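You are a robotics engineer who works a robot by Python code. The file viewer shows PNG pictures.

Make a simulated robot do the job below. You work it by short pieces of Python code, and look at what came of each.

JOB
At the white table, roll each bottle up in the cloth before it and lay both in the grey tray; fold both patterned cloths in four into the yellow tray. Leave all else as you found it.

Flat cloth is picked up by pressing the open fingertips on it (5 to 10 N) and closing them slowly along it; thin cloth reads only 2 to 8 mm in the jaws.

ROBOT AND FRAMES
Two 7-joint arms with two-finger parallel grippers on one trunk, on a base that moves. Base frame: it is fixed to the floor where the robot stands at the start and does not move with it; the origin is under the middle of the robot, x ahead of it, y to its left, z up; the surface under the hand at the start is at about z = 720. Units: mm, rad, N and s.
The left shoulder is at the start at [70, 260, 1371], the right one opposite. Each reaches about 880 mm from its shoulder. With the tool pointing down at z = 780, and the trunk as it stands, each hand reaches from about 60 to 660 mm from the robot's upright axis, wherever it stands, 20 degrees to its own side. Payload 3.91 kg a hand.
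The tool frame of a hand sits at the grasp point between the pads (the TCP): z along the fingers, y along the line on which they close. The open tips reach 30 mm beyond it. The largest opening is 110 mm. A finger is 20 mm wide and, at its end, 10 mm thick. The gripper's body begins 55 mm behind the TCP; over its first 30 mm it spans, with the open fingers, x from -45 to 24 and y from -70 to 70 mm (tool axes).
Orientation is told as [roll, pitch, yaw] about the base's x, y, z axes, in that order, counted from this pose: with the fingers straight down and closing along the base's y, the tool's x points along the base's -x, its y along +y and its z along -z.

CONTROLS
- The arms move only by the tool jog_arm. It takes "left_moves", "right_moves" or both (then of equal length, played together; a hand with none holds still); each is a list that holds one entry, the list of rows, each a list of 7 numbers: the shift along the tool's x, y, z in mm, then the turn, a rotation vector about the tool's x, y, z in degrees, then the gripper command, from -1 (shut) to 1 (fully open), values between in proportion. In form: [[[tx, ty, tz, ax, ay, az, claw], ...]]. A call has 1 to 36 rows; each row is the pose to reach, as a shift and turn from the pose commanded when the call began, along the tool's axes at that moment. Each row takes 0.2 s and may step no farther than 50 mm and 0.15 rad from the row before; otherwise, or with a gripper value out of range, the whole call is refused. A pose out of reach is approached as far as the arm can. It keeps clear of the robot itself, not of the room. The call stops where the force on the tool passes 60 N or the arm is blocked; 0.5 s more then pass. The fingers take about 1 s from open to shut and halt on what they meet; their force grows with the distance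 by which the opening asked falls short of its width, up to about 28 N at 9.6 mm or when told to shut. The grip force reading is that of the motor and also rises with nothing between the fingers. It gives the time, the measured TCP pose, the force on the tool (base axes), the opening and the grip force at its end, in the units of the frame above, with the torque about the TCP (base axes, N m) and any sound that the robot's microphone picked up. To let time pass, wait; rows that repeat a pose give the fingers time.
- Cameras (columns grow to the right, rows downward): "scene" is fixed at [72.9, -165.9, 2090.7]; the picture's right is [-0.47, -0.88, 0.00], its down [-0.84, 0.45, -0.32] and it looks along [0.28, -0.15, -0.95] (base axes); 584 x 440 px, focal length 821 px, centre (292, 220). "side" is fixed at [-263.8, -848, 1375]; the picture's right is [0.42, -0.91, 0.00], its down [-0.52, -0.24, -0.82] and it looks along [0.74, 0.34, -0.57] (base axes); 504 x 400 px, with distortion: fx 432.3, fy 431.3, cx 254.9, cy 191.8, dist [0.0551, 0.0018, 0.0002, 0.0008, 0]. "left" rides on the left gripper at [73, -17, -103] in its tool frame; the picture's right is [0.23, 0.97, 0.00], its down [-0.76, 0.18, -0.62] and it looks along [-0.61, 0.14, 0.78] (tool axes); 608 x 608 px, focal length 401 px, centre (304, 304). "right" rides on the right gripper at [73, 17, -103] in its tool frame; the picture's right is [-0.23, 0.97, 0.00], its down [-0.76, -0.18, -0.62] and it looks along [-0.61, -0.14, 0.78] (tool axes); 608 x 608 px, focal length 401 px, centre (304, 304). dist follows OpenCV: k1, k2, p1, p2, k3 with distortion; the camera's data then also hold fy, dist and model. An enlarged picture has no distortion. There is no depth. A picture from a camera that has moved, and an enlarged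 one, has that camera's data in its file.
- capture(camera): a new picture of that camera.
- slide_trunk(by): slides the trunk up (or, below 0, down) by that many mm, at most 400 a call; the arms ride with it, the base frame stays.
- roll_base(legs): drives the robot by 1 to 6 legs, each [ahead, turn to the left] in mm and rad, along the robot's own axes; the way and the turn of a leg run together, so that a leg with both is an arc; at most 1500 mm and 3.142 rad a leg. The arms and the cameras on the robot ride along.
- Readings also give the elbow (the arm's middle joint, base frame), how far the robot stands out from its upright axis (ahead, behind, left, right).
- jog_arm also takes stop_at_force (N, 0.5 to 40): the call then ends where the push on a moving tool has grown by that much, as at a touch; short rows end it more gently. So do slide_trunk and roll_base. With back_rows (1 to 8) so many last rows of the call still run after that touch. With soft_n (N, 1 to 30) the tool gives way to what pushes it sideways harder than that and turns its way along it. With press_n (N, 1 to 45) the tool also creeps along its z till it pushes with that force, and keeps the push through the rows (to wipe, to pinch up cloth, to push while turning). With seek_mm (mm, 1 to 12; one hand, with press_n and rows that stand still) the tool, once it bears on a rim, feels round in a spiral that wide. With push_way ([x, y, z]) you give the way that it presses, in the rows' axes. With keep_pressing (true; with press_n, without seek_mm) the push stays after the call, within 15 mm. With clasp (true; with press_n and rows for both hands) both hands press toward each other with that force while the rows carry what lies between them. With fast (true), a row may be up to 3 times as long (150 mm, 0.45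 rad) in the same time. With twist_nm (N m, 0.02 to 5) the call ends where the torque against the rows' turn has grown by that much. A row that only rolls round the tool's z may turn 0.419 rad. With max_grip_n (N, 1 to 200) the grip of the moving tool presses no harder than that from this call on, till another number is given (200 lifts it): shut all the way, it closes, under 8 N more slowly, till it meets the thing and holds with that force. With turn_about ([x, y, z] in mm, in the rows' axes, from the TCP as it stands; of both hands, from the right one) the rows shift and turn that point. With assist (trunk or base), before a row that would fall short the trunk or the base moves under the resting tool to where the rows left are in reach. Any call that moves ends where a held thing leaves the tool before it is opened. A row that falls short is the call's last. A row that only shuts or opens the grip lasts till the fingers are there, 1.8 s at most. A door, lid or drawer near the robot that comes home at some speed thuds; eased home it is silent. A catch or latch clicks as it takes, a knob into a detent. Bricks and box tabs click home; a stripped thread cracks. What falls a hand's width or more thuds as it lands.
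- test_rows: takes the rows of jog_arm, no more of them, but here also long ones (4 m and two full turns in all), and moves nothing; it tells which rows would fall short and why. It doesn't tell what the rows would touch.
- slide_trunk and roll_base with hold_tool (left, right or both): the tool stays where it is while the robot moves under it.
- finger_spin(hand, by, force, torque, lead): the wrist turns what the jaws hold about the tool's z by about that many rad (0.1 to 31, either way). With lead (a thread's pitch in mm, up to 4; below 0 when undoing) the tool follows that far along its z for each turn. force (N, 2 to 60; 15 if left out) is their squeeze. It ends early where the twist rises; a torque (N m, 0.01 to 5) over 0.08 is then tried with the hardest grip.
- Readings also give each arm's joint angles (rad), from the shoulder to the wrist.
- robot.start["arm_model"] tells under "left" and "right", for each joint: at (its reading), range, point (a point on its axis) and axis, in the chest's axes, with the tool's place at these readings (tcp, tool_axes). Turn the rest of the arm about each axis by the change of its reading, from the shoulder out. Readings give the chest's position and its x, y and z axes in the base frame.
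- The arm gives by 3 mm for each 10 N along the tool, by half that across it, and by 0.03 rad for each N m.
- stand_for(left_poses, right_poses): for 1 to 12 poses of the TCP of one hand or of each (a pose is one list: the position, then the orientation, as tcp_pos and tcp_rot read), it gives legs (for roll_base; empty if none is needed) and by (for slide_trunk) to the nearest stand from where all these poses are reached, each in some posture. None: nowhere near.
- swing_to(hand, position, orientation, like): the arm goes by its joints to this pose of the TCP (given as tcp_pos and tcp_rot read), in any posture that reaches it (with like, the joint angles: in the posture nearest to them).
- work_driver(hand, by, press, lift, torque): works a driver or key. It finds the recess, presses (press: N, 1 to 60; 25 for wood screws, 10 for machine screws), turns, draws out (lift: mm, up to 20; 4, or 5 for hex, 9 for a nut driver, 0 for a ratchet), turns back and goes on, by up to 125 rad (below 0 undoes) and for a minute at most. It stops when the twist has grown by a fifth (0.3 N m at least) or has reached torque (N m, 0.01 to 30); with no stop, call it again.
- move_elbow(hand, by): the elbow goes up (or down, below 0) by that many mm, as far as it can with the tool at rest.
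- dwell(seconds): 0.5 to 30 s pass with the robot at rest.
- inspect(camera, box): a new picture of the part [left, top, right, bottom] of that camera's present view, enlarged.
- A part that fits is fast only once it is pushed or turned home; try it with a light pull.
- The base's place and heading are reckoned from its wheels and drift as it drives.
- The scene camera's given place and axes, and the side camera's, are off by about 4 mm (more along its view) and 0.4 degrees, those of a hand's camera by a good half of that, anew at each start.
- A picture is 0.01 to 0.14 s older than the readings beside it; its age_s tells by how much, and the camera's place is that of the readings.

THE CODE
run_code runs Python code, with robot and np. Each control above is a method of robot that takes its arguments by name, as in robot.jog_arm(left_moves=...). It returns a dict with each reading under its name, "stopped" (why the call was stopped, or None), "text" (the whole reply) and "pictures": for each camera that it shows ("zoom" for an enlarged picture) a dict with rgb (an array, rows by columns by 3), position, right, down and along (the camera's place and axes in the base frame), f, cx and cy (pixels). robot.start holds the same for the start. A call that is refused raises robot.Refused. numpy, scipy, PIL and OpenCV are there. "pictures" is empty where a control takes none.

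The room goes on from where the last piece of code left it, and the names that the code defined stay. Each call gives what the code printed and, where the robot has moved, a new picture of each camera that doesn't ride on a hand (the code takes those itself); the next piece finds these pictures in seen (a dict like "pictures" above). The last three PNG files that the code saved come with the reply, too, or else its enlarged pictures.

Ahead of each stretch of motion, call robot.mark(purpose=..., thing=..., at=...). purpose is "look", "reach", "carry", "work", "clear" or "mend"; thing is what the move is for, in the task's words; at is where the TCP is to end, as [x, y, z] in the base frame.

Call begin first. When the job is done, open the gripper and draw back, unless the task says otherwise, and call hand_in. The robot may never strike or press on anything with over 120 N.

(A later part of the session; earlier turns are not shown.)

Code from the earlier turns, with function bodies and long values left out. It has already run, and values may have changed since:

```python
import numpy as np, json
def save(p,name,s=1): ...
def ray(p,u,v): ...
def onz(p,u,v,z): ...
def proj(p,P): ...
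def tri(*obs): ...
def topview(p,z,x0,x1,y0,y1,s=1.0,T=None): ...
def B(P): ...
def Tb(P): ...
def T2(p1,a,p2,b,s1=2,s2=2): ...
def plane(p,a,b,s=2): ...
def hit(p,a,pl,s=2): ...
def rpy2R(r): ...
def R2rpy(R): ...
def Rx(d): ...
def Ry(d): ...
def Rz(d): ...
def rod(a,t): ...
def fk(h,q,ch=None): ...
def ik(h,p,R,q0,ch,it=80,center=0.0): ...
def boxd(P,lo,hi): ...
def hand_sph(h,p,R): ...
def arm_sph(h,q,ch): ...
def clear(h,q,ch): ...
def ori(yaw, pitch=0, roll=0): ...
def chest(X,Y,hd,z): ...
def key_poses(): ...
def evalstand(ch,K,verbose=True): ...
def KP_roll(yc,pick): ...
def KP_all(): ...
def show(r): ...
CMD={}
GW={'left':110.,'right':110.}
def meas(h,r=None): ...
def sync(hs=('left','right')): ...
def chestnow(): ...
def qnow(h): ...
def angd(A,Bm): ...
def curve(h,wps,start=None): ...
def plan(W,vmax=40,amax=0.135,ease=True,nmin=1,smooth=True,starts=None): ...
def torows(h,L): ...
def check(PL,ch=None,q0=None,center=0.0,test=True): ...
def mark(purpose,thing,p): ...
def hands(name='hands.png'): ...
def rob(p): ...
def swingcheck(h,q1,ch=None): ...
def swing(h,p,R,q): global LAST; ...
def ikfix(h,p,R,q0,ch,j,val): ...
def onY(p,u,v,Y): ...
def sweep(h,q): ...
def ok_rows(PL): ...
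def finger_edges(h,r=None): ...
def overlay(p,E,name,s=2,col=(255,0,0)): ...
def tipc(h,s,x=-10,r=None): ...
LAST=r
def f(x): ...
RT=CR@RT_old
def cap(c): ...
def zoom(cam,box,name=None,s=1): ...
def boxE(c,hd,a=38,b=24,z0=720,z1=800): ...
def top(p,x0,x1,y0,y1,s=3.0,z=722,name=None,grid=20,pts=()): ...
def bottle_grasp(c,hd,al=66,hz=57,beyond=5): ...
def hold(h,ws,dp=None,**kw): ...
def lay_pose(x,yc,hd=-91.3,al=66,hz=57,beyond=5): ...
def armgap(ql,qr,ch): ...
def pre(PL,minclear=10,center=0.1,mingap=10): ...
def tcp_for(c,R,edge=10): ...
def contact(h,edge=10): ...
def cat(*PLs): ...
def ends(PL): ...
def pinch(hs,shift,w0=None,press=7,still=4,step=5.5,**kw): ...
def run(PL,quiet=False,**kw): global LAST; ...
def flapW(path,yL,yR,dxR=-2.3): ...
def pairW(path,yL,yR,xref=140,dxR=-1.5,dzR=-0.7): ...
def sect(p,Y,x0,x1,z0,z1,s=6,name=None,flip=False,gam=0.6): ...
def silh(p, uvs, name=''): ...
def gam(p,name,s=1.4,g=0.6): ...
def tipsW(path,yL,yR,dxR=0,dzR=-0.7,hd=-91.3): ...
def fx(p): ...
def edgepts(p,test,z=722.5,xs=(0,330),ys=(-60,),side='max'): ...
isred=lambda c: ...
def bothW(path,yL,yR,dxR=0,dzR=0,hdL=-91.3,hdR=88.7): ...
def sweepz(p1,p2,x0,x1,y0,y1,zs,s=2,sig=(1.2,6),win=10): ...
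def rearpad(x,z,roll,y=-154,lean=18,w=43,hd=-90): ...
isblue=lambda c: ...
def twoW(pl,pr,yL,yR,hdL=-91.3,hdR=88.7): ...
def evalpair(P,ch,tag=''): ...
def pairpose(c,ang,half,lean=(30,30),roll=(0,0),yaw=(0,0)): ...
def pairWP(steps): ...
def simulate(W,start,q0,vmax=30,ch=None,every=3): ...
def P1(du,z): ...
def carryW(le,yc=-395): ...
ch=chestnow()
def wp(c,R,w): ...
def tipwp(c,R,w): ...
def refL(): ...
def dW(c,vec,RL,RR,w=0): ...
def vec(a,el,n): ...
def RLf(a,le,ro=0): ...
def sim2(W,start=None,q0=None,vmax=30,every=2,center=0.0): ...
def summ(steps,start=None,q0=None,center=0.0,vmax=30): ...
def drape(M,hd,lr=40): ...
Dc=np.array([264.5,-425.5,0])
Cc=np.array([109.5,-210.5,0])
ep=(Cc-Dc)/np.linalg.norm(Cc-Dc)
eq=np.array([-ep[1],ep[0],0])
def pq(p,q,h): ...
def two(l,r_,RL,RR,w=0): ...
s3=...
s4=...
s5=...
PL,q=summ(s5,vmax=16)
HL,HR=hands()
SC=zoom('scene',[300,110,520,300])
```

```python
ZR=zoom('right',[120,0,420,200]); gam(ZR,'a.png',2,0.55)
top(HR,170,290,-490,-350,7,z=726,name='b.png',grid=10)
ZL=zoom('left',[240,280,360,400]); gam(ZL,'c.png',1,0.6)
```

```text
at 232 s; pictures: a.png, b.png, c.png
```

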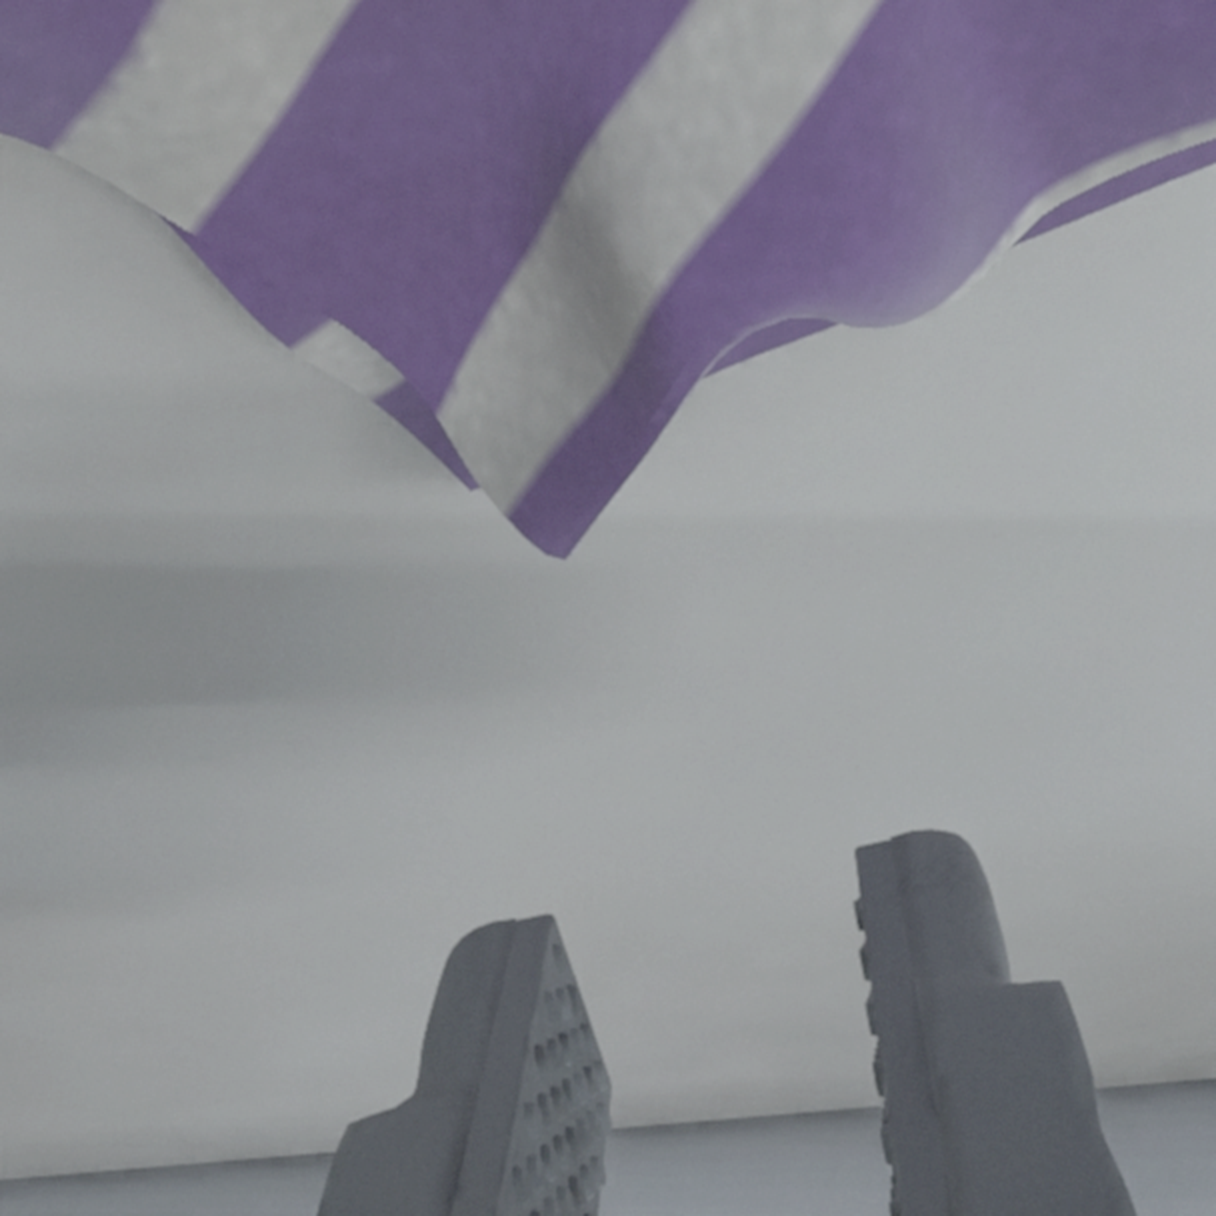

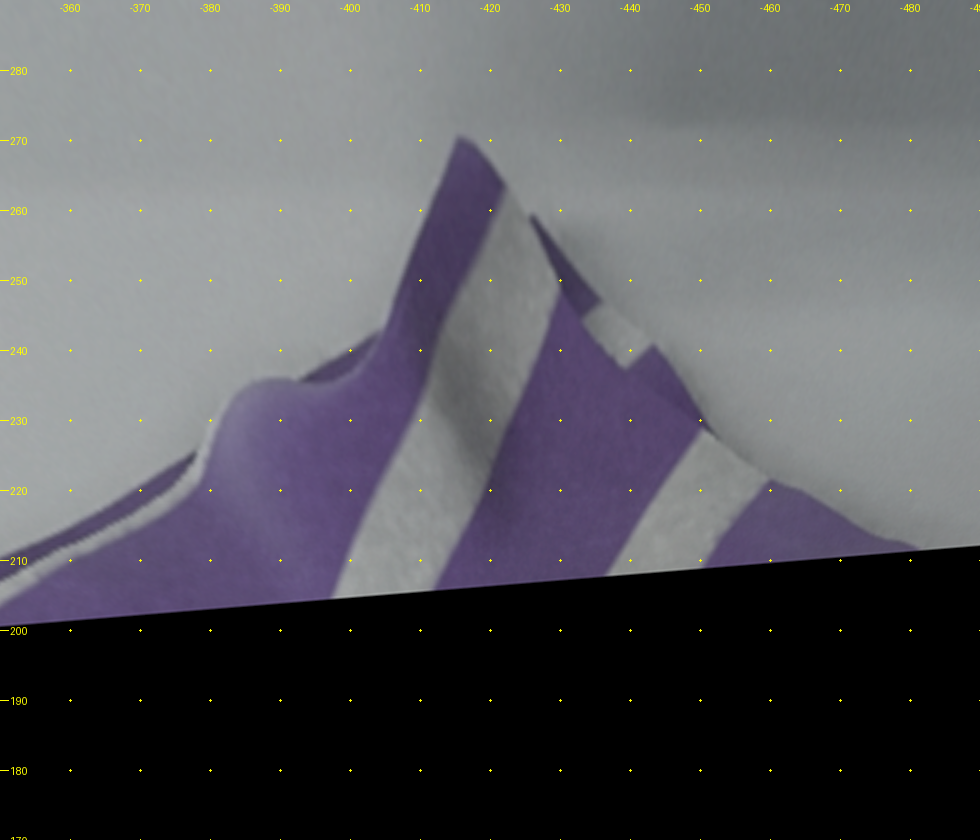

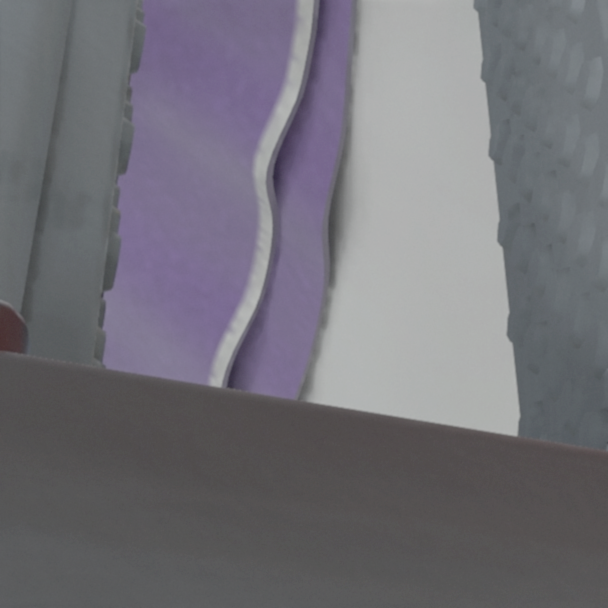

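```python
c3=pq(132.5,53.5,0); c3[2]=0; print(c3)
P3=pairpose(c3+[0,0,735],-53,37.5,(12,30)); P3h=pairpose(c3+[0,0,760],-52,39,(12,30))
W={'left':[wp([165,-235,785],RLf(5,14,18),32),wp([178,-290,778],RLf(-28,14,5),40),(P3h['left'][0],P3h['left'][1],44),(P3['left'][0],P3['left'][1],44)],
   'right':[wp([195,-415,790],ori(30,36),32),wp([135,-395,780],ori(38,32),40),(P3h['right'][0],P3h['right'][1],44),(P3['right'][0],P3['right'][1],44)]}
PL,q=sim2(W,vmax=32,every=1)
if pre(PL,minclear=12,center=0.0,mingap=20):
    mark('reach','striped cloth',PL['left'][-1][0]); r=run(PL)
HL,HR=hands(); SC=zoom('scene',[300,110,520,300]); top(SC,-20,320,-520,-180,3,z=724,name='a.png')
```

```text
[ 143.6 -349.3    0. ]
 0 | l e0/0 (30, 'shelf', 17) [1.7, 0.4, -2.2, 1.6, -0.7, 0.6, 1.8] | r e0/0 (99, 'table', 0) [1.3, 0.4, -1.6, 2.0, -1.2, -0.9, 2.6] gap 126
 1 | l e0/0 (26, 'shelf', 17) [1.7, 0.4, -2.2, 1.6, -0.7, 0.6, 1.7] | r e0/0 (104, 'table', 0) [1.3, 0.4, -1.6, 2.0, -1.2, -0.9, 2.6] gap 117
 2 | l e0/0 (26, 'shelf', 17) [1.8, 0.3, -2.2, 1.6, -0.7, 0.6, 1.7] | r e0/0 (109, 'table', 0) [1.3, 0.5, -1.6, 2.1, -1.3, -0.8, 2.6] gap 108
 3 | l e0/0 (24, 'shelf', 16) [1.8, 0.3, -2.3, 1.6, -0.7, 0.5, 1.6] | r e0/0 (112, 'table', 0) [1.3, 0.5, -1.6, 2.1, -1.3, -0.8, 2.6] gap 99
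 4 | l e0/0 (25, 'shelf', 16) [1.8, 0.2, -2.3, 1.6, -0.7, 0.5, 1.5] | r e0/0 (113, 'table', 0) [1.3, 0.5, -1.6, 2.2, -1.3, -0.8, 2.6] gap 91
 5 | l e0/0 (26, 'shelf', 16) [1.8, 0.2, -2.3, 1.6, -0.7, 0.5, 1.4] | r e0/0 (114, 'table', 0) [1.3, 0.4, -1.6, 2.2, -1.3, -0.8, 2.6] gap 83
 6 | l e0/0 (28, 'shelf', 16) [1.8, 0.1, -2.3, 1.6, -0.7, 0.5, 1.3] | r e0/0 (114, 'table', 0) [1.3, 0.4, -1.6, 2.2, -1.3, -0.8, 2.7] gap 74
 7 | l e0/0 (31, 'shelf', 16) [1.8, 0.1, -2.3, 1.6, -0.6, 0.5, 1.2] | r e0/0 (113, 'table', 0) [1.3, 0.4, -1.6, 2.2, -1.4, -0.8, 2.7] gap 66
 8 | l e0/0 (35, 'shelf', 16) [1.8, 0.0, -2.3, 1.6, -0.6, 0.4, 1.1] | r e0/0 (109, 'shelf', 22) [1.3, 0.4, -1.6, 2.2, -1.4, -0.8, 2.7] gap 60
 9 | l e0/0 (38, 'shelf', 16) [1.9, -0.0, -2.4, 1.6, -0.6, 0.4, 1.0] | r e0/0 (103, 'shelf', 22) [1.3, 0.3, -1.6, 2.3, -1.4, -0.8, 2.8] gap 53
10 | l e0/0 (44, 'shelf', 16) [1.9, -0.1, -2.4, 1.6, -0.6, 0.4, 0.9] | r e0/0 (99, 'shelf', 22) [1.3, 0.3, -1.7, 2.2, -1.4, -0.8, 2.8] gap 45
11 | l e0/0 (51, 'shelf', 16) [1.9, -0.1, -2.4, 1.6, -0.6, 0.4, 0.8] | r e0/0 (98, 'shelf', 22) [1.3, 0.3, -1.7, 2.2, -1.4, -0.8, 2.8] gap 41
12 | l e0/0 (57, 'shelf', 17) [1.8, -0.1, -2.4, 1.5, -0.5, 0.4, 0.8] | r e0/0 (84, 'table', 0) [1.3, 0.3, -1.7, 2.2, -1.4, -0.8, 2.8] gap 39
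13 | l e0/0 (56, 'shelf', 17) [1.8, -0.1, -2.4, 1.5, -0.5, 0.4, 0.8] | r e0/0 (71, 'table', 0) [1.2, 0.3, -1.7, 2.2, -1.4, -0.9, 2.7] gap 38
left rows 14 min clear (24, 'shelf', 16, 3) max err 0.0 q [1.79, -0.13, -2.43, 1.53, -0.54, 0.41, 0.77] elbow [ 120. -140. 1192.]
right rows 14 min clear (71, 'table', 0, 13) max err 0.0 q [1.24, 0.28, -1.68, 2.16, -1.37, -0.87, 2.73] elbow [ 119. -666. 1009.]
arm gap 38
test: every row is in reach
stopped: None | clock 235.6
left T [ 170.8 -329.   766. ] F [ 1.1 -0.5 -0.1] w 43.6 gf 0.0 q [1.688, -0.049, -2.225, 1.491, -0.794, 0.337, 0.632]
right T [ 109.  -376.   765.2] F [-0.2  1.  -0.8] w 43.2 gf 0.2 q [1.365, 0.255, -1.868, 2.159, -1.175, -0.855, 2.737]
  clear {'left': (51, 'shelf', 17), 'right': (70, 'table', 0)} tips {'left': [173.6, -326.8, 734.6], 'right': [114.0, -372.1, 734.2]}
at 236 s; pictures: scene, side, hands.png, a.png
```

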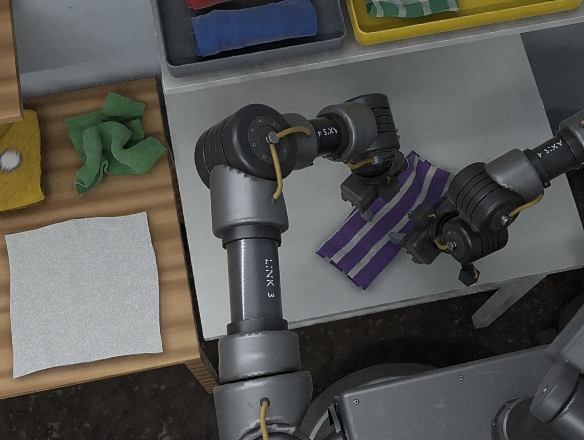

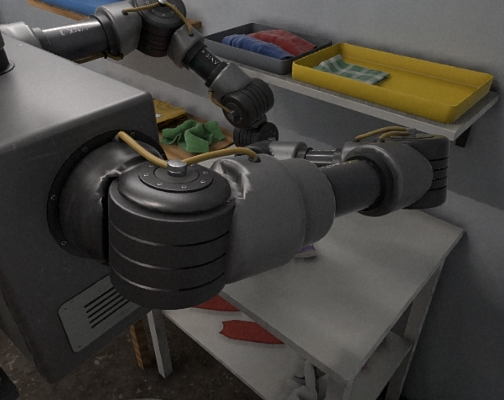

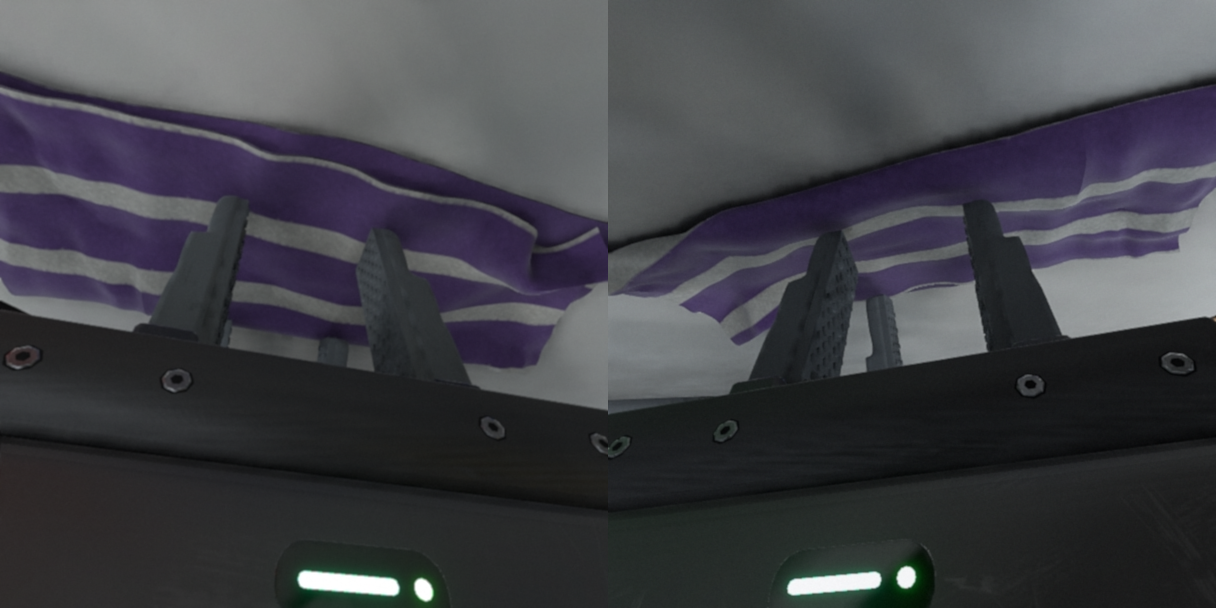

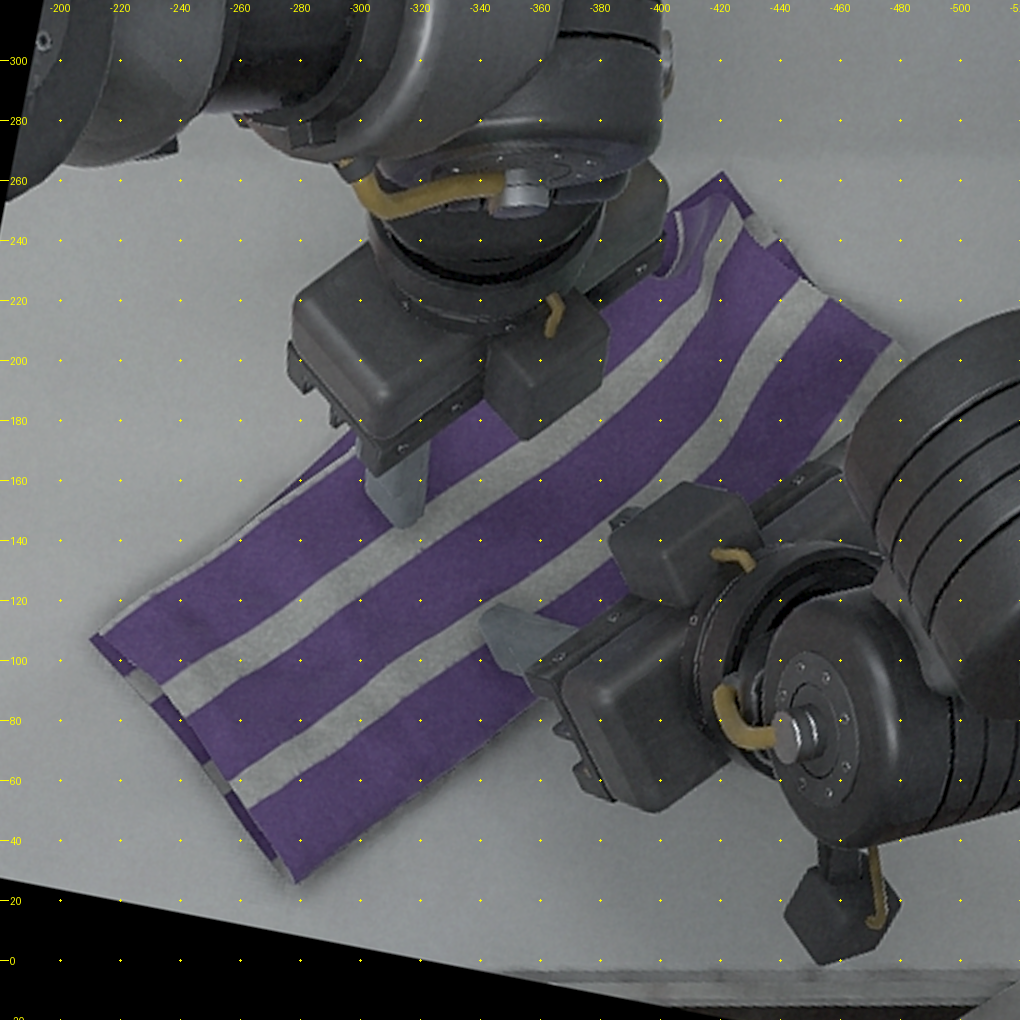

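```python
PL={}
for h,dl in (('left',-1*ep),('right',-5*ep)):
    p,R=CMD[h]; w=GW[h]; ws=[w]*5+list(np.linspace(w,0,9)[1:])+[0]
    PL[h]=[(p+dl*min(1,(i+1)/2),R,x) for i,x in enumerate(ws)]
pw=CMD['left'][1].T@np.array([0,0,-1.]); print(pw, CMD['right'][1].T@np.array([0,0,-1.]))
pw=(pw+CMD['right'][1].T@np.array([0,0,-1.])); pw/=np.linalg.norm(pw); print(pw)
```

```text
[0.2 0.  1. ] [ 0.5 -0.   0.9]
[ 0.4 -0.   0.9]
at 236 s; pictures: none, as the robot has not moved
```

```python
mark('work','striped cloth',CMD['left'][0]-[0,0,12])
r=run(PL,press_n=7.5,push_way=[round(float(x),3) for x in pw],max_grip_n=200)
HL,HR=hands(); SC=zoom('scene',[300,110,520,300]); top(SC,-20,320,-520,-180,3,z=724,name='a.png')
```

```text
resync left off [  2.1   0.7 -14.7] 0.002
 resync right off [  2.5   2.1 -15.4] 0.009
stopped: None | clock 241.3
left T [ 173.6 -328.9  753.8] F [ 0.2 -0.3  7.1] w 7.2 gf 25.8 q [1.66, -0.059, -2.238, 1.45, -0.792, 0.339, 0.607]
right T [ 113.7 -377.7  752.4] F [0.2 1.7 7.3] w 2.8 gf 26.5 q [1.319, 0.286, -1.857, 2.121, -1.114, -0.874, 2.625]
  clear {'left': (49, 'shelf', 17), 'right': (56, 'table', 0)} tips {'left': [176.4, -326.7, 722.4], 'right': [118.9, -373.6, 721.5]}
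at 241 s; pictures: scene, side, hands.png, a.png
```

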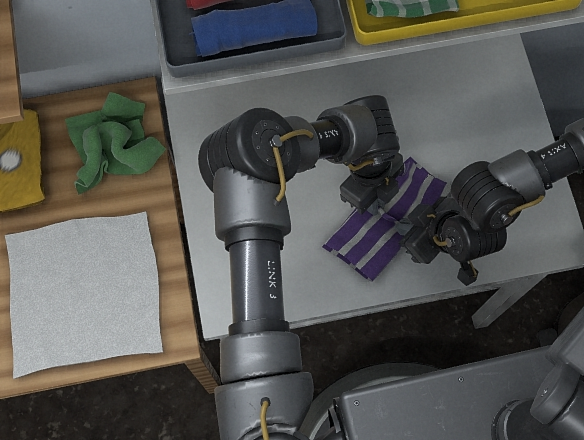

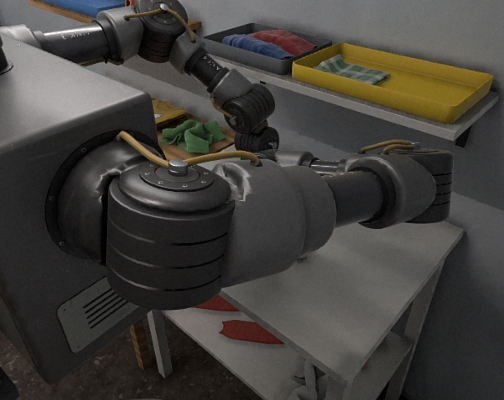

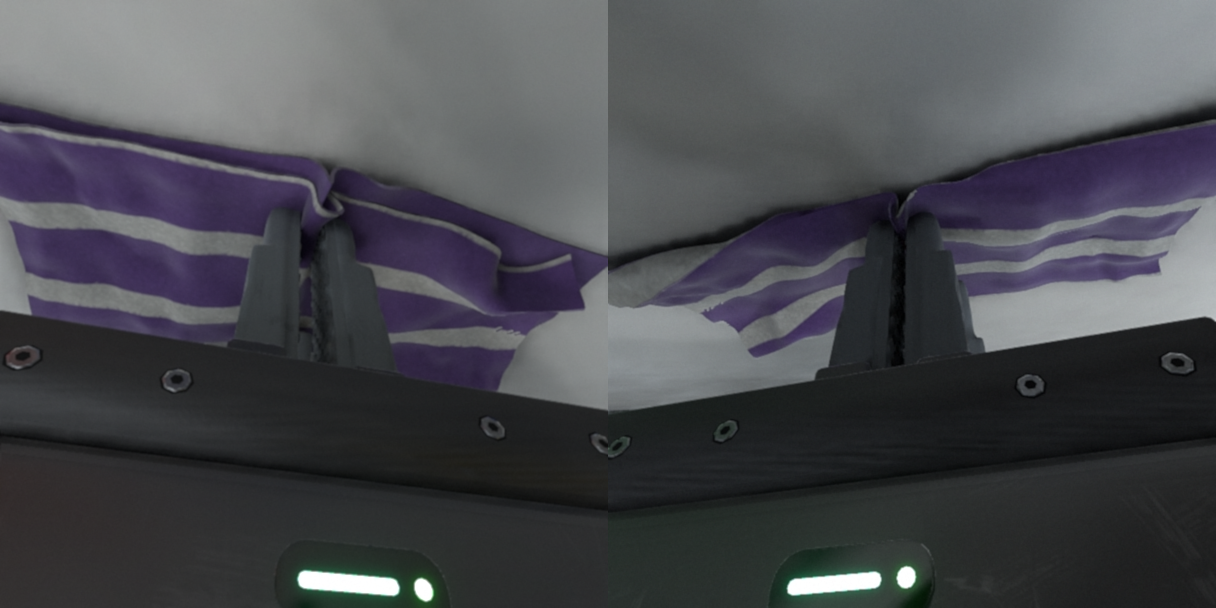

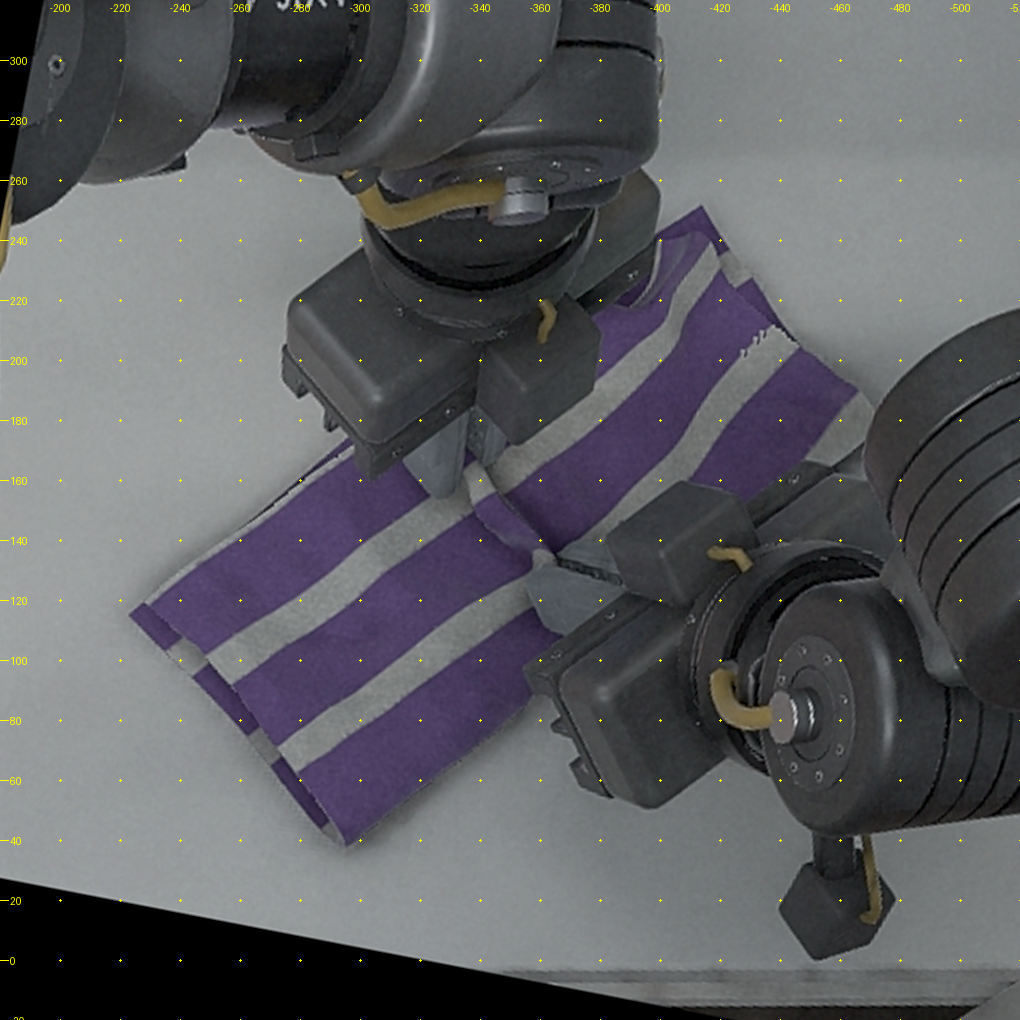

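```python
cl,cr=contact('left'),contact('right'); cm=(cl+cr)/2; d=cl-cr; print(cm,np.linalg.norm(d[:2])/2,np.degrees(np.arctan2(d[1],d[0]))-90)
ch=chestnow()
for dz in (0,130,220):
    chz=(ch[0]+[0,0,dz],ch[1])
    for a,ro,yw in ((0,-45,0),(0,-55,0),(10,-45,0)):
        evalpair(pairpose([482,-532,1168],a,37,(12,30),ro),chz,str((dz,a,ro)))
    evalpair(pairpose([358,-532,1060],0,37,(12,30),-32),chz,str((dz,'end')))
print(LAST['text'])
```

```text
[ 147.7 -350.2  721.9] 37.117976632006936 -50.82380441199955
(0, 0, -45) | l err 54/8 (78, 'wall') q [2.2, -0.4, -2.5, 0.8, -0.3, 0.5, 1.6] | r err 0/0 (46, 'wall') q [1.9, 0.6, -1.5, 1.0, -1.1, 0.2, 0.4] gap 95
(0, 0, -55) | l err 90/16 (74, 'wall') q [1.9, -0.4, -0.7, 0.2, -1.0, -0.9, 0.2] | r err 0/0 (63, 'wall') q [1.8, 0.7, -1.3, 1.2, -1.0, 0.0, 0.4] gap 112
(0, 10, -45) | l err 71/11 (88, 'wall') q [2.3, -0.4, -2.5, 0.9, -0.4, 0.4, 1.7] | r err 0/0 (30, 'wall') q [2.0, 0.5, -1.7, 0.7, -1.0, 0.6, 0.2] gap 120
(0, 'end') | l err 52/8 (31, 'rimf') q [2.1, -0.4, -1.9, 0.8, -1.2, 0.3, 1.2] | r err 0/0 (29, 'rimf') q [1.8, 0.8, -1.5, 1.6, -1.1, 0.1, 0.8] gap 78
(130, 0, -45) | l err 178/29 (70, 'rimf') q [1.9, -0.4, -2.0, 0.5, -1.3, 0.4, 0.9] | r err 0/0 (46, 'wall') q [1.6, 0.7, -1.4, 1.2, -0.9, 0.1, 0.4] gap 157
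(130, 0, -55) | l err 32/5 (67, 'wall') q [1.4, -0.4, -0.7, 0.6, -0.5, -1.1, -0.3] | r err 0/0 (63, 'wall') q [1.5, 0.7, -1.3, 1.4, -0.8, -0.1, 0.3] gap 63
(130, 10, -45) | l err 130/24 (69, 'wall') q [1.7, -0.4, -0.6, 0.2, -1.1, -1.1, 0.5] | r err 0/0 (30, 'wall') q [1.7, 0.6, -1.4, 1.0, -0.9, 0.3, 0.2] gap 143
(130, 'end') | l err 0/0 (40, 'rimf') q [1.7, -0.4, -1.5, 0.8, -1.2, -0.3, 1.0] | r err 0/0 (29, 'rimf') q [1.5, 0.9, -1.4, 1.7, -1.0, -0.0, 0.7] gap 37
(220, 0, -45) | l err 71/13 (53, 'wall') q [1.5, -0.4, -0.7, 0.3, -0.8, -0.9, -0.0] | r err 0/0 (46, 'wall') q [1.5, 0.7, -1.3, 1.2, -0.8, -0.0, 0.3] gap 96
(220, 0, -55) | l err 16/2 (68, 'wall') q [1.3, -0.4, -1.0, 0.6, -0.4, -0.9, -0.3] | r err 0/0 (63, 'wall') q [1.3, 0.7, -1.2, 1.4, -0.6, -0.1, 0.2] gap 50
(220, 10, -45) | l err 87/16 (69, 'wall') q [1.4, -0.4, -0.6, 0.5, -0.8, -1.2, 0.1] | r err 0/0 (30, 'wall') q [1.5, 0.6, -1.4, 1.0, -0.8, 0.3, 0.1] gap 109
(220, 'end') | l err 0/0 (40, 'rimf') q [1.4, -0.4, -1.5, 0.7, -1.1, -0.5, 0.8] | r err 0/0 (29, 'rimf') q [1.3, 0.8, -1.3, 1.6, -0.8, -0.1, 0.5] gap 37
clock: 241.3
left_tcp_pos: [419.4, -524.8, 753.8]
left_tcp_rot: [0.0, -0.208, -2.808]
left_force: [0.1, -0.3, 7.1]
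left_mean force: [0.38, -0.86, 6.36]
left_wrist_torque: [0.16, 0.08, 0.0]
left_gripper_width: 7.2
left_finger_force: 25.8
left_joint angles: [1.66, -0.059, -2.238, 1.45, -0.792, 0.339, 0.607]
left_elbow: [440.0, -310.0, 1151.0]
right_tcp_pos: [347.4, -552.7, 752.4]
right_tcp_rot: [0.004, -0.531, 0.326]
right_force: [0.7, 1.6, 7.3]
right_mean force: [0.15, 0.51, 6.21]
right_wrist_torque: [-0.04, -0.12, -0.05]
right_gripper_width: 2.8
right_finger_force: 26.5
right_joint angles: [1.319, 0.286, -1.857, 2.121, -1.114, -0.874, 2.625]
right_elbow: [268.0, -834.0, 1035.0]
left joints allow a turn about the tool's z of: [3.84, -2.618]
right joints allow a turn about the tool's z of: [0.349, -5.76]
trunk travel left (down, up): [-642.0, 298.0]
robot x, y, heading: [-45.4, -389.8, -0.282]
stands out: [580.0, 280.0, 320.0, 410.0]
chest position: [-49.5, -390.0, 1136.1]
chest axes: [[0.9607, -0.2776, 0.0011], [0.2776, 0.9607, -0.0002], [-0.001, 0.0005, 1.0]]
at 241 s; pictures: none, as the robot has not moved
```

```python
keys=[pairpose([478,-530,1170],0,37,(12,30),-50),pairpose([430,-530,1150],0,37,(12,30),-46),pairpose([352,-530,1060],0,37,(12,30),-30)]
def pose6(p,R): return [float(x) for x in B(p)]+[float(x) for x in R2rpy(RT@R)]
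print(robot.stand_for(left_poses=[pose6(*k['left']) for k in keys],right_poses=[pose6(*k['right']) for k in keys])['text'])
def chs(th,dz=0,dx=0):
    Rm=Rz(th); b=np.array([ch[0][0],ch[0][1],0]); return (ch[0]+[0,0,dz]+Rm@np.array([dx,0,0.]),Rm@ch[1])
for th,dz,dx in ((-8,0,0),(-12,0,0),(-16,0,0),(-8,130,0),(-12,130,0),(-16,130,0),(-12,200,0)):
    print(th,dz,dx)
    for k in keys: evalpair(k,chs(th,dz,dx),'  ')
```

```text
legs: [[150.0, 0.0], [0.0, -0.262]]
by: 0.0
-8 0 0
   | l err 26/4 (67, 'wall') q [2.2, -0.4, -2.5, 0.6, -0.7, 0.5, 1.4] | r err 0/0 (58, 'wall') q [1.9, 0.4, -1.4, 0.9, -1.0, 0.2, 0.3] gap 54
   | l err 0/0 (83, 'rimf') q [2.0, -0.3, -1.6, 0.6, -1.2, -0.2, 0.9] | r err 0/0 (75, 'rimf') q [1.9, 0.5, -1.4, 1.2, -1.0, 0.2, 0.5] gap 37
   | l err 0/0 (44, 'rimf') q [2.0, -0.2, -1.7, 1.0, -1.3, 0.0, 1.3] | r err 0/0 (33, 'rimf') q [1.8, 0.6, -1.5, 1.4, -1.1, 0.2, 0.7] gap 37
-12 0 0
   | l err 0/0 (67, 'wall') q [2.0, -0.3, -1.6, 0.4, -1.1, -0.2, 0.7] | r err 0/0 (58, 'wall') q [1.9, 0.2, -1.5, 0.7, -0.9, 0.3, 0.3] gap 37
   | l err 0/0 (83, 'rimf') q [2.0, -0.1, -1.6, 0.8, -1.3, -0.2, 1.0] | r err 0/0 (75, 'rimf') q [1.9, 0.4, -1.4, 1.1, -1.0, 0.2, 0.4] gap 37
   | l err 0/0 (44, 'rimf') q [2.0, -0.1, -1.7, 1.1, -1.3, 0.0, 1.3] | r err 0/0 (33, 'rimf') q [1.8, 0.5, -1.5, 1.3, -1.1, 0.3, 0.7] gap 37
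-16 0 0
   | l err 0/0 (67, 'wall') q [2.0, -0.1, -1.5, 0.7, -1.2, -0.3, 0.8] | r err 0/0 (58, 'wall') q [1.9, 0.1, -1.7, 0.6, -0.8, 0.5, 0.4] gap 37
   | l err 0/0 (83, 'rimf') q [2.0, -0.0, -1.6, 1.0, -1.3, -0.3, 1.1] | r err 0/0 (75, 'rimf') q [1.9, 0.2, -1.5, 0.9, -1.0, 0.3, 0.4] gap 37
   | l err 0/0 (44, 'rimf') q [2.0, 0.0, -1.7, 1.2, -1.3, -0.0, 1.4] | r err 0/0 (33, 'rimf') q [1.8, 0.4, -1.5, 1.2, -1.0, 0.3, 0.7] gap 37
-8 130 0
   | l err 0/0 (67, 'wall') q [1.7, -0.2, -1.4, 0.6, -1.0, -0.5, 0.7] | r err 0/0 (58, 'wall') q [1.6, 0.5, -1.4, 1.1, -0.8, 0.1, 0.3] gap 37
   | l err 0/0 (83, 'rimf') q [1.7, -0.2, -1.5, 0.9, -1.1, -0.5, 0.9] | r err 0/0 (75, 'rimf') q [1.6, 0.6, -1.4, 1.3, -0.9, -0.0, 0.4] gap 37
   | l err 0/0 (44, 'rimf') q [1.7, -0.1, -1.6, 1.1, -1.2, -0.3, 1.2] | r err 0/0 (33, 'rimf') q [1.5, 0.6, -1.4, 1.5, -1.0, 0.0, 0.6] gap 37
-12 130 0
   | l err 0/0 (67, 'wall') q [1.7, -0.1, -1.4, 0.8, -1.1, -0.6, 0.8] | r err 0/0 (58, 'wall') q [1.6, 0.3, -1.4, 1.0, -0.8, 0.1, 0.2] gap 37
   | l err 0/0 (83, 'rimf') q [1.8, -0.0, -1.5, 1.0, -1.2, -0.5, 1.1] | r err 0/0 (75, 'rimf') q [1.6, 0.4, -1.4, 1.2, -0.9, 0.0, 0.4] gap 37
   | l err 0/0 (44, 'rimf') q [1.7, -0.0, -1.7, 1.2, -1.2, -0.3, 1.3] | r err 0/0 (33, 'rimf') q [1.6, 0.5, -1.5, 1.4, -1.0, 0.1, 0.6] gap 37
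-16 130 0
   | l err 0/0 (67, 'wall') q [1.7, 0.0, -1.5, 1.0, -1.1, -0.6, 0.9] | r err 0/0 (58, 'wall') q [1.7, 0.2, -1.4, 0.8, -0.8, 0.2, 0.2] gap 37
   | l err 0/0 (83, 'rimf') q [1.8, 0.1, -1.6, 1.2, -1.2, -0.5, 1.2] | r err 0/0 (75, 'rimf') q [1.6, 0.3, -1.4, 1.1, -0.8, 0.1, 0.3] gap 37
   | l err 0/0 (44, 'rimf') q [1.7, 0.1, -1.7, 1.3, -1.3, -0.3, 1.4] | r err 0/0 (33, 'rimf') q [1.6, 0.4, -1.5, 1.3, -0.9, 0.1, 0.5] gap 37
-12 200 0
   | l err 0/0 (67, 'wall') q [1.6, -0.0, -1.4, 0.9, -1.0, -0.7, 0.7] | r err 0/0 (58, 'wall') q [1.5, 0.3, -1.4, 1.0, -0.7, 0.1, 0.2] gap 37
   | l err 0/0 (83, 'rimf') q [1.6, -0.0, -1.5, 1.1, -1.1, -0.7, 1.0] | r err 0/0 (75, 'rimf') q [1.5, 0.4, -1.4, 1.2, -0.8, -0.0, 0.3] gap 37
   | l err 0/0 (44, 'rimf') q [1.6, -0.0, -1.6, 1.2, -1.2, -0.5, 1.2] | r err 0/0 (33, 'rimf') q [1.4, 0.5, -1.4, 1.4, -0.9, 0.0, 0.5] gap 37
at 241 s; pictures: scene, side
```

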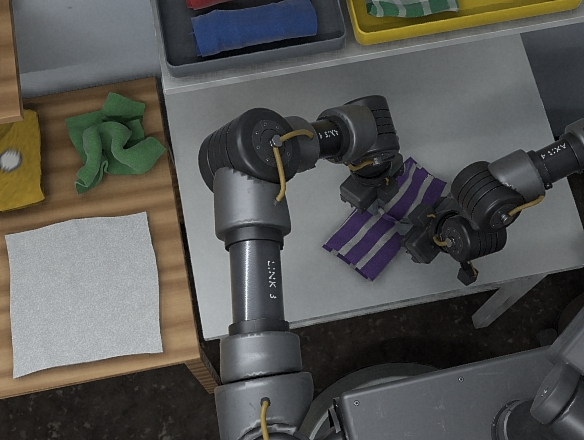

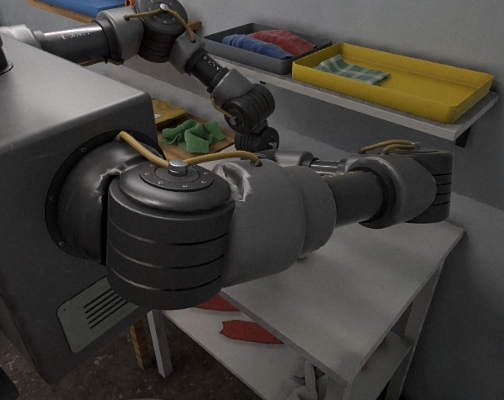

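```python
hf=36.7; le=(12,30)
st1=[(pairpose([146,-350,760],-51,hf,le),0),(pairpose([136,-352,865],-45,hf,le,-3),0)]
st2=[(pairpose([140,-365,985],-25,hf,le,-20),0),(pairpose([175,-385,1130],0,hf,le,-35),0),(pairpose([250,-390,1232],15,hf,le,-42),0)]
PL,q=summ(st1,vmax=25); PLb,qb=summ(st2,ends(PL),q)
if pre(PL,minclear=12,center=0.0,mingap=20):
    mark('work','striped cloth',PL['left'][-1][0]); r=run(PL)
HL,HR=hands()
```

```text
left err 0 (49, 'shelf', 17, 0) min [1.7, -0.1, -2.2, 1.5, -0.9, 0.3, 0.6] max [1.9, 0.1, -2.0, 1.7, -0.8, 0.4, 0.9]
    right err 0 (66, 'table', 0, 0) min [1.3, 0.2, -1.9, 2.1, -1.3, -0.8, 2.7] max [1.7, 0.3, -1.7, 2.4, -1.1, -0.5, 2.9]
    gap 36 rows 8
    left err 0 (73, 'shelf', 0, 0) min [1.9, -0.1, -2.0, 1.6, -1.2, 0.1, 1.0] max [2.6, 0.2, -1.7, 2.1, -0.9, 0.3, 1.9]
    right err 0 (140, 'rimf', 22, 0) min [1.7, 0.2, -2.0, 1.8, -1.4, -0.5, 1.1] max [2.4, 0.7, -1.6, 2.5, -0.8, 0.4, 2.9]
    gap 35 rows 15
left rows 8 min clear (49, 'shelf', 17, 0) max err 0.0 q [1.92, 0.08, -2.04, 1.74, -0.88, 0.37, 0.88] elbow [ 109.  -69. 1252.]
right rows 8 min clear (66, 'table', 0, 0) max err 0.0 q [1.7, 0.24, -1.73, 2.39, -1.33, -0.53, 2.93] elbow [ 138. -651. 1180.]
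arm gap 36
test: every row is in reach
stopped: None | clock 243.3
left T [ 158.3 -326.9  895.6] F [-0.2 -2.1  0. ] w 6.0 gf 22.1 q [1.916, 0.087, -2.021, 1.742, -0.901, 0.372, 0.881]
right T [ 104.1 -382.8  895. ] F [ 1.3  2.2 -1.3] w 2.8 gf 26.5 q [1.805, 0.222, -1.85, 2.403, -1.199, -0.539, 2.939]
  clear {'left': (70, 'shelf', 16), 'right': (150, 'rimr', 22)} tips {'left': [161.9, -325.6, 864.2], 'right': [109.8, -379.3, 864.1]}
at 244 s; pictures: scene, side, hands.png
```

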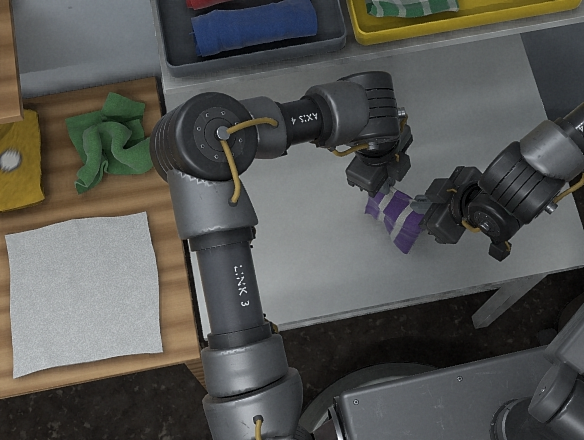

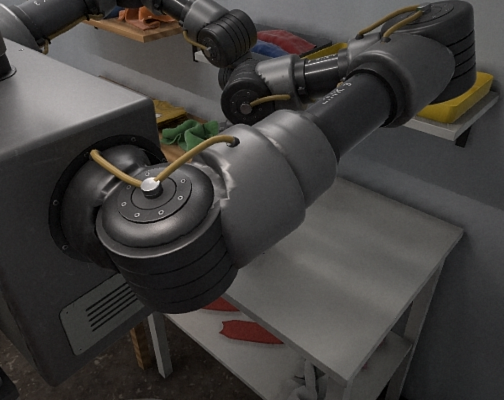

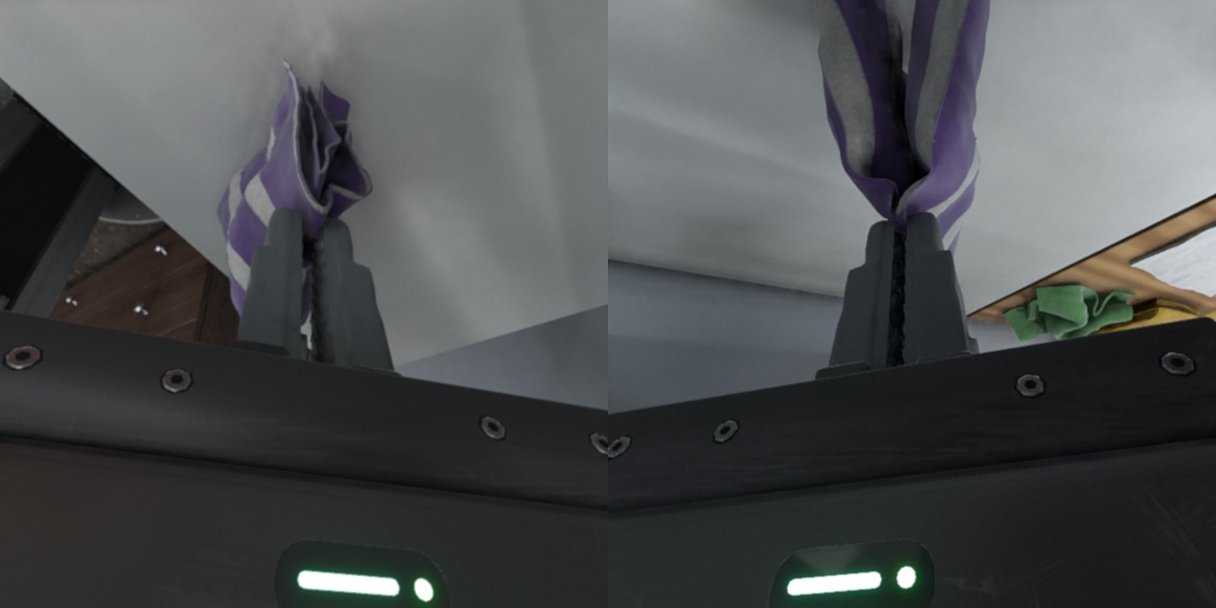

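```python
hf=36.0
st2=[(pairpose([140,-365,985],-25,hf,le,-20),0),(pairpose([175,-382,1130],0,hf,le,-35),0),(pairpose([250,-388,1235],15,hf,le,-42),0)]
PL,q=summ(st2,vmax=35)
if pre(PL,minclear=25,center=0.0,mingap=20):
    mark('carry','striped cloth',PL['left'][-1][0]); r=run(PL)
    if not r['stopped']:
        b0=np.array([chestnow()[0][0],chestnow()[0][1],0]); chn=chs(-15)
        print('after turn clear',{h:clear(h,qnow(h),chn) for h in ('left','right')})
        if min(clear(h,qnow(h),chn)[0] for h in ('left','right'))>50:
            mark('carry','striped cloth',b0+Rz(-15)@(CMD['left'][0]-b0))
            r=robot.roll_base(legs=[[0,-0.262]]); LAST=r; sync(); show(r); print(r['text'][-420:])
ch=chestnow(); print(ch,contact('left'),contact('right'))
HL,HR=hands(); SZ=zoom('side',[280,0,504,140],'z.png',2)
```

```text
left err 0 (74, 'shelf', 0, 0) min [1.9, -0.1, -2.0, 1.5, -1.3, 0.1, 1.0] max [2.6, 0.2, -1.7, 2.1, -0.9, 0.3, 1.9]
    right err 0 (146, 'shelf', 1, 1) min [1.8, 0.2, -1.8, 1.8, -1.2, -0.5, 1.1] max [2.3, 0.7, -1.7, 2.5, -0.9, 0.3, 2.9]
    gap 34 rows 13
left rows 13 min clear (74, 'shelf', 0, 0) max err 0.0 q [2.58, -0.06, -1.82, 1.53, -1.26, 0.26, 1.78] elbow [ -43. -130. 1445.]
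right rows 13 min clear (146, 'shelf', 1, 1) max err 0.0 q [2.4, 0.64, -1.79, 1.81, -0.79, 0.37, 1.12] elbow [  -5. -797. 1363.]
arm gap 34
test: every row is in reach
 resync right off [-0.2 -2.6 -1.9] 0.006
stopped: None | clock 248.8
left T [ 222.  -360.9 1257.5] F [ 0.9 -2.2 -0.3] w 3.0 gf 28.1 q [2.58, -0.056, -1.82, 1.546, -1.255, 0.257, 1.789]
right T [ 240.7 -436.9 1256.1] F [-0.3  2.8 -1.4] w 2.8 gf 26.3 q [2.222, 0.653, -1.497, 1.798, -1.023, 0.3, 1.045]
  clear {'left': (244, 'rimf', 2), 'right': (194, 'rimf', 0)} tips {'left': [241.4, -352.2, 1234.1], 'right': [259.2, -425.3, 1233.2]}
after turn clear {'left': (261, 'rimf', 4), 'right': (127, 'dshelf', 24)}
stopped: None | clock 250.6
left T [ 198.2 -502.8 1257. ] F [ 0.1 -2.9 -0.4] w 3.0 gf 28.1 q [2.58, -0.054, -1.819, 1.548, -1.255, 0.255, 1.792]
right T [ 196.1 -581.  1256.2] F [ 0.6  3.1 -1.2] w 2.8 gf 26.1 q [2.222, 0.653, -1.497, 1.798, -1.025, 0.3, 1.045]
.06]
right_gripper_width: 2.8
right_finger_force: 26.1
right_joint angles: [2.222, 0.653, -1.497, 1.798, -1.025, 0.3, 1.045]
right_elbow: [-17.0, -956.0, 1328.0]
trunk travel left (down, up): [-642.0, 298.0]
robot x, y, heading: [-48.7, -389.9, -0.55]
stands out: [580.0, 280.0, 320.0, 540.0]
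chest position: [-48.8, -391.1, 1132.0]
chest axes: [[0.8527, -0.5224, 0.0], [0.5224, 0.8527, 0.0006], [-0.0003, -0.0005, 1.0]]
(array([-313. , -346.1, 1132. ]), array([[ 1. ,  0.2, -0. ],
       [-0.2,  1. , -0. ],
       [ 0. ,  0. ,  1. ]])) [ 219.2 -499.5 1233.6] [ 217.  -574.8 1233.3]
at 251 s; pictures: scene, side, hands.png, z.png
```

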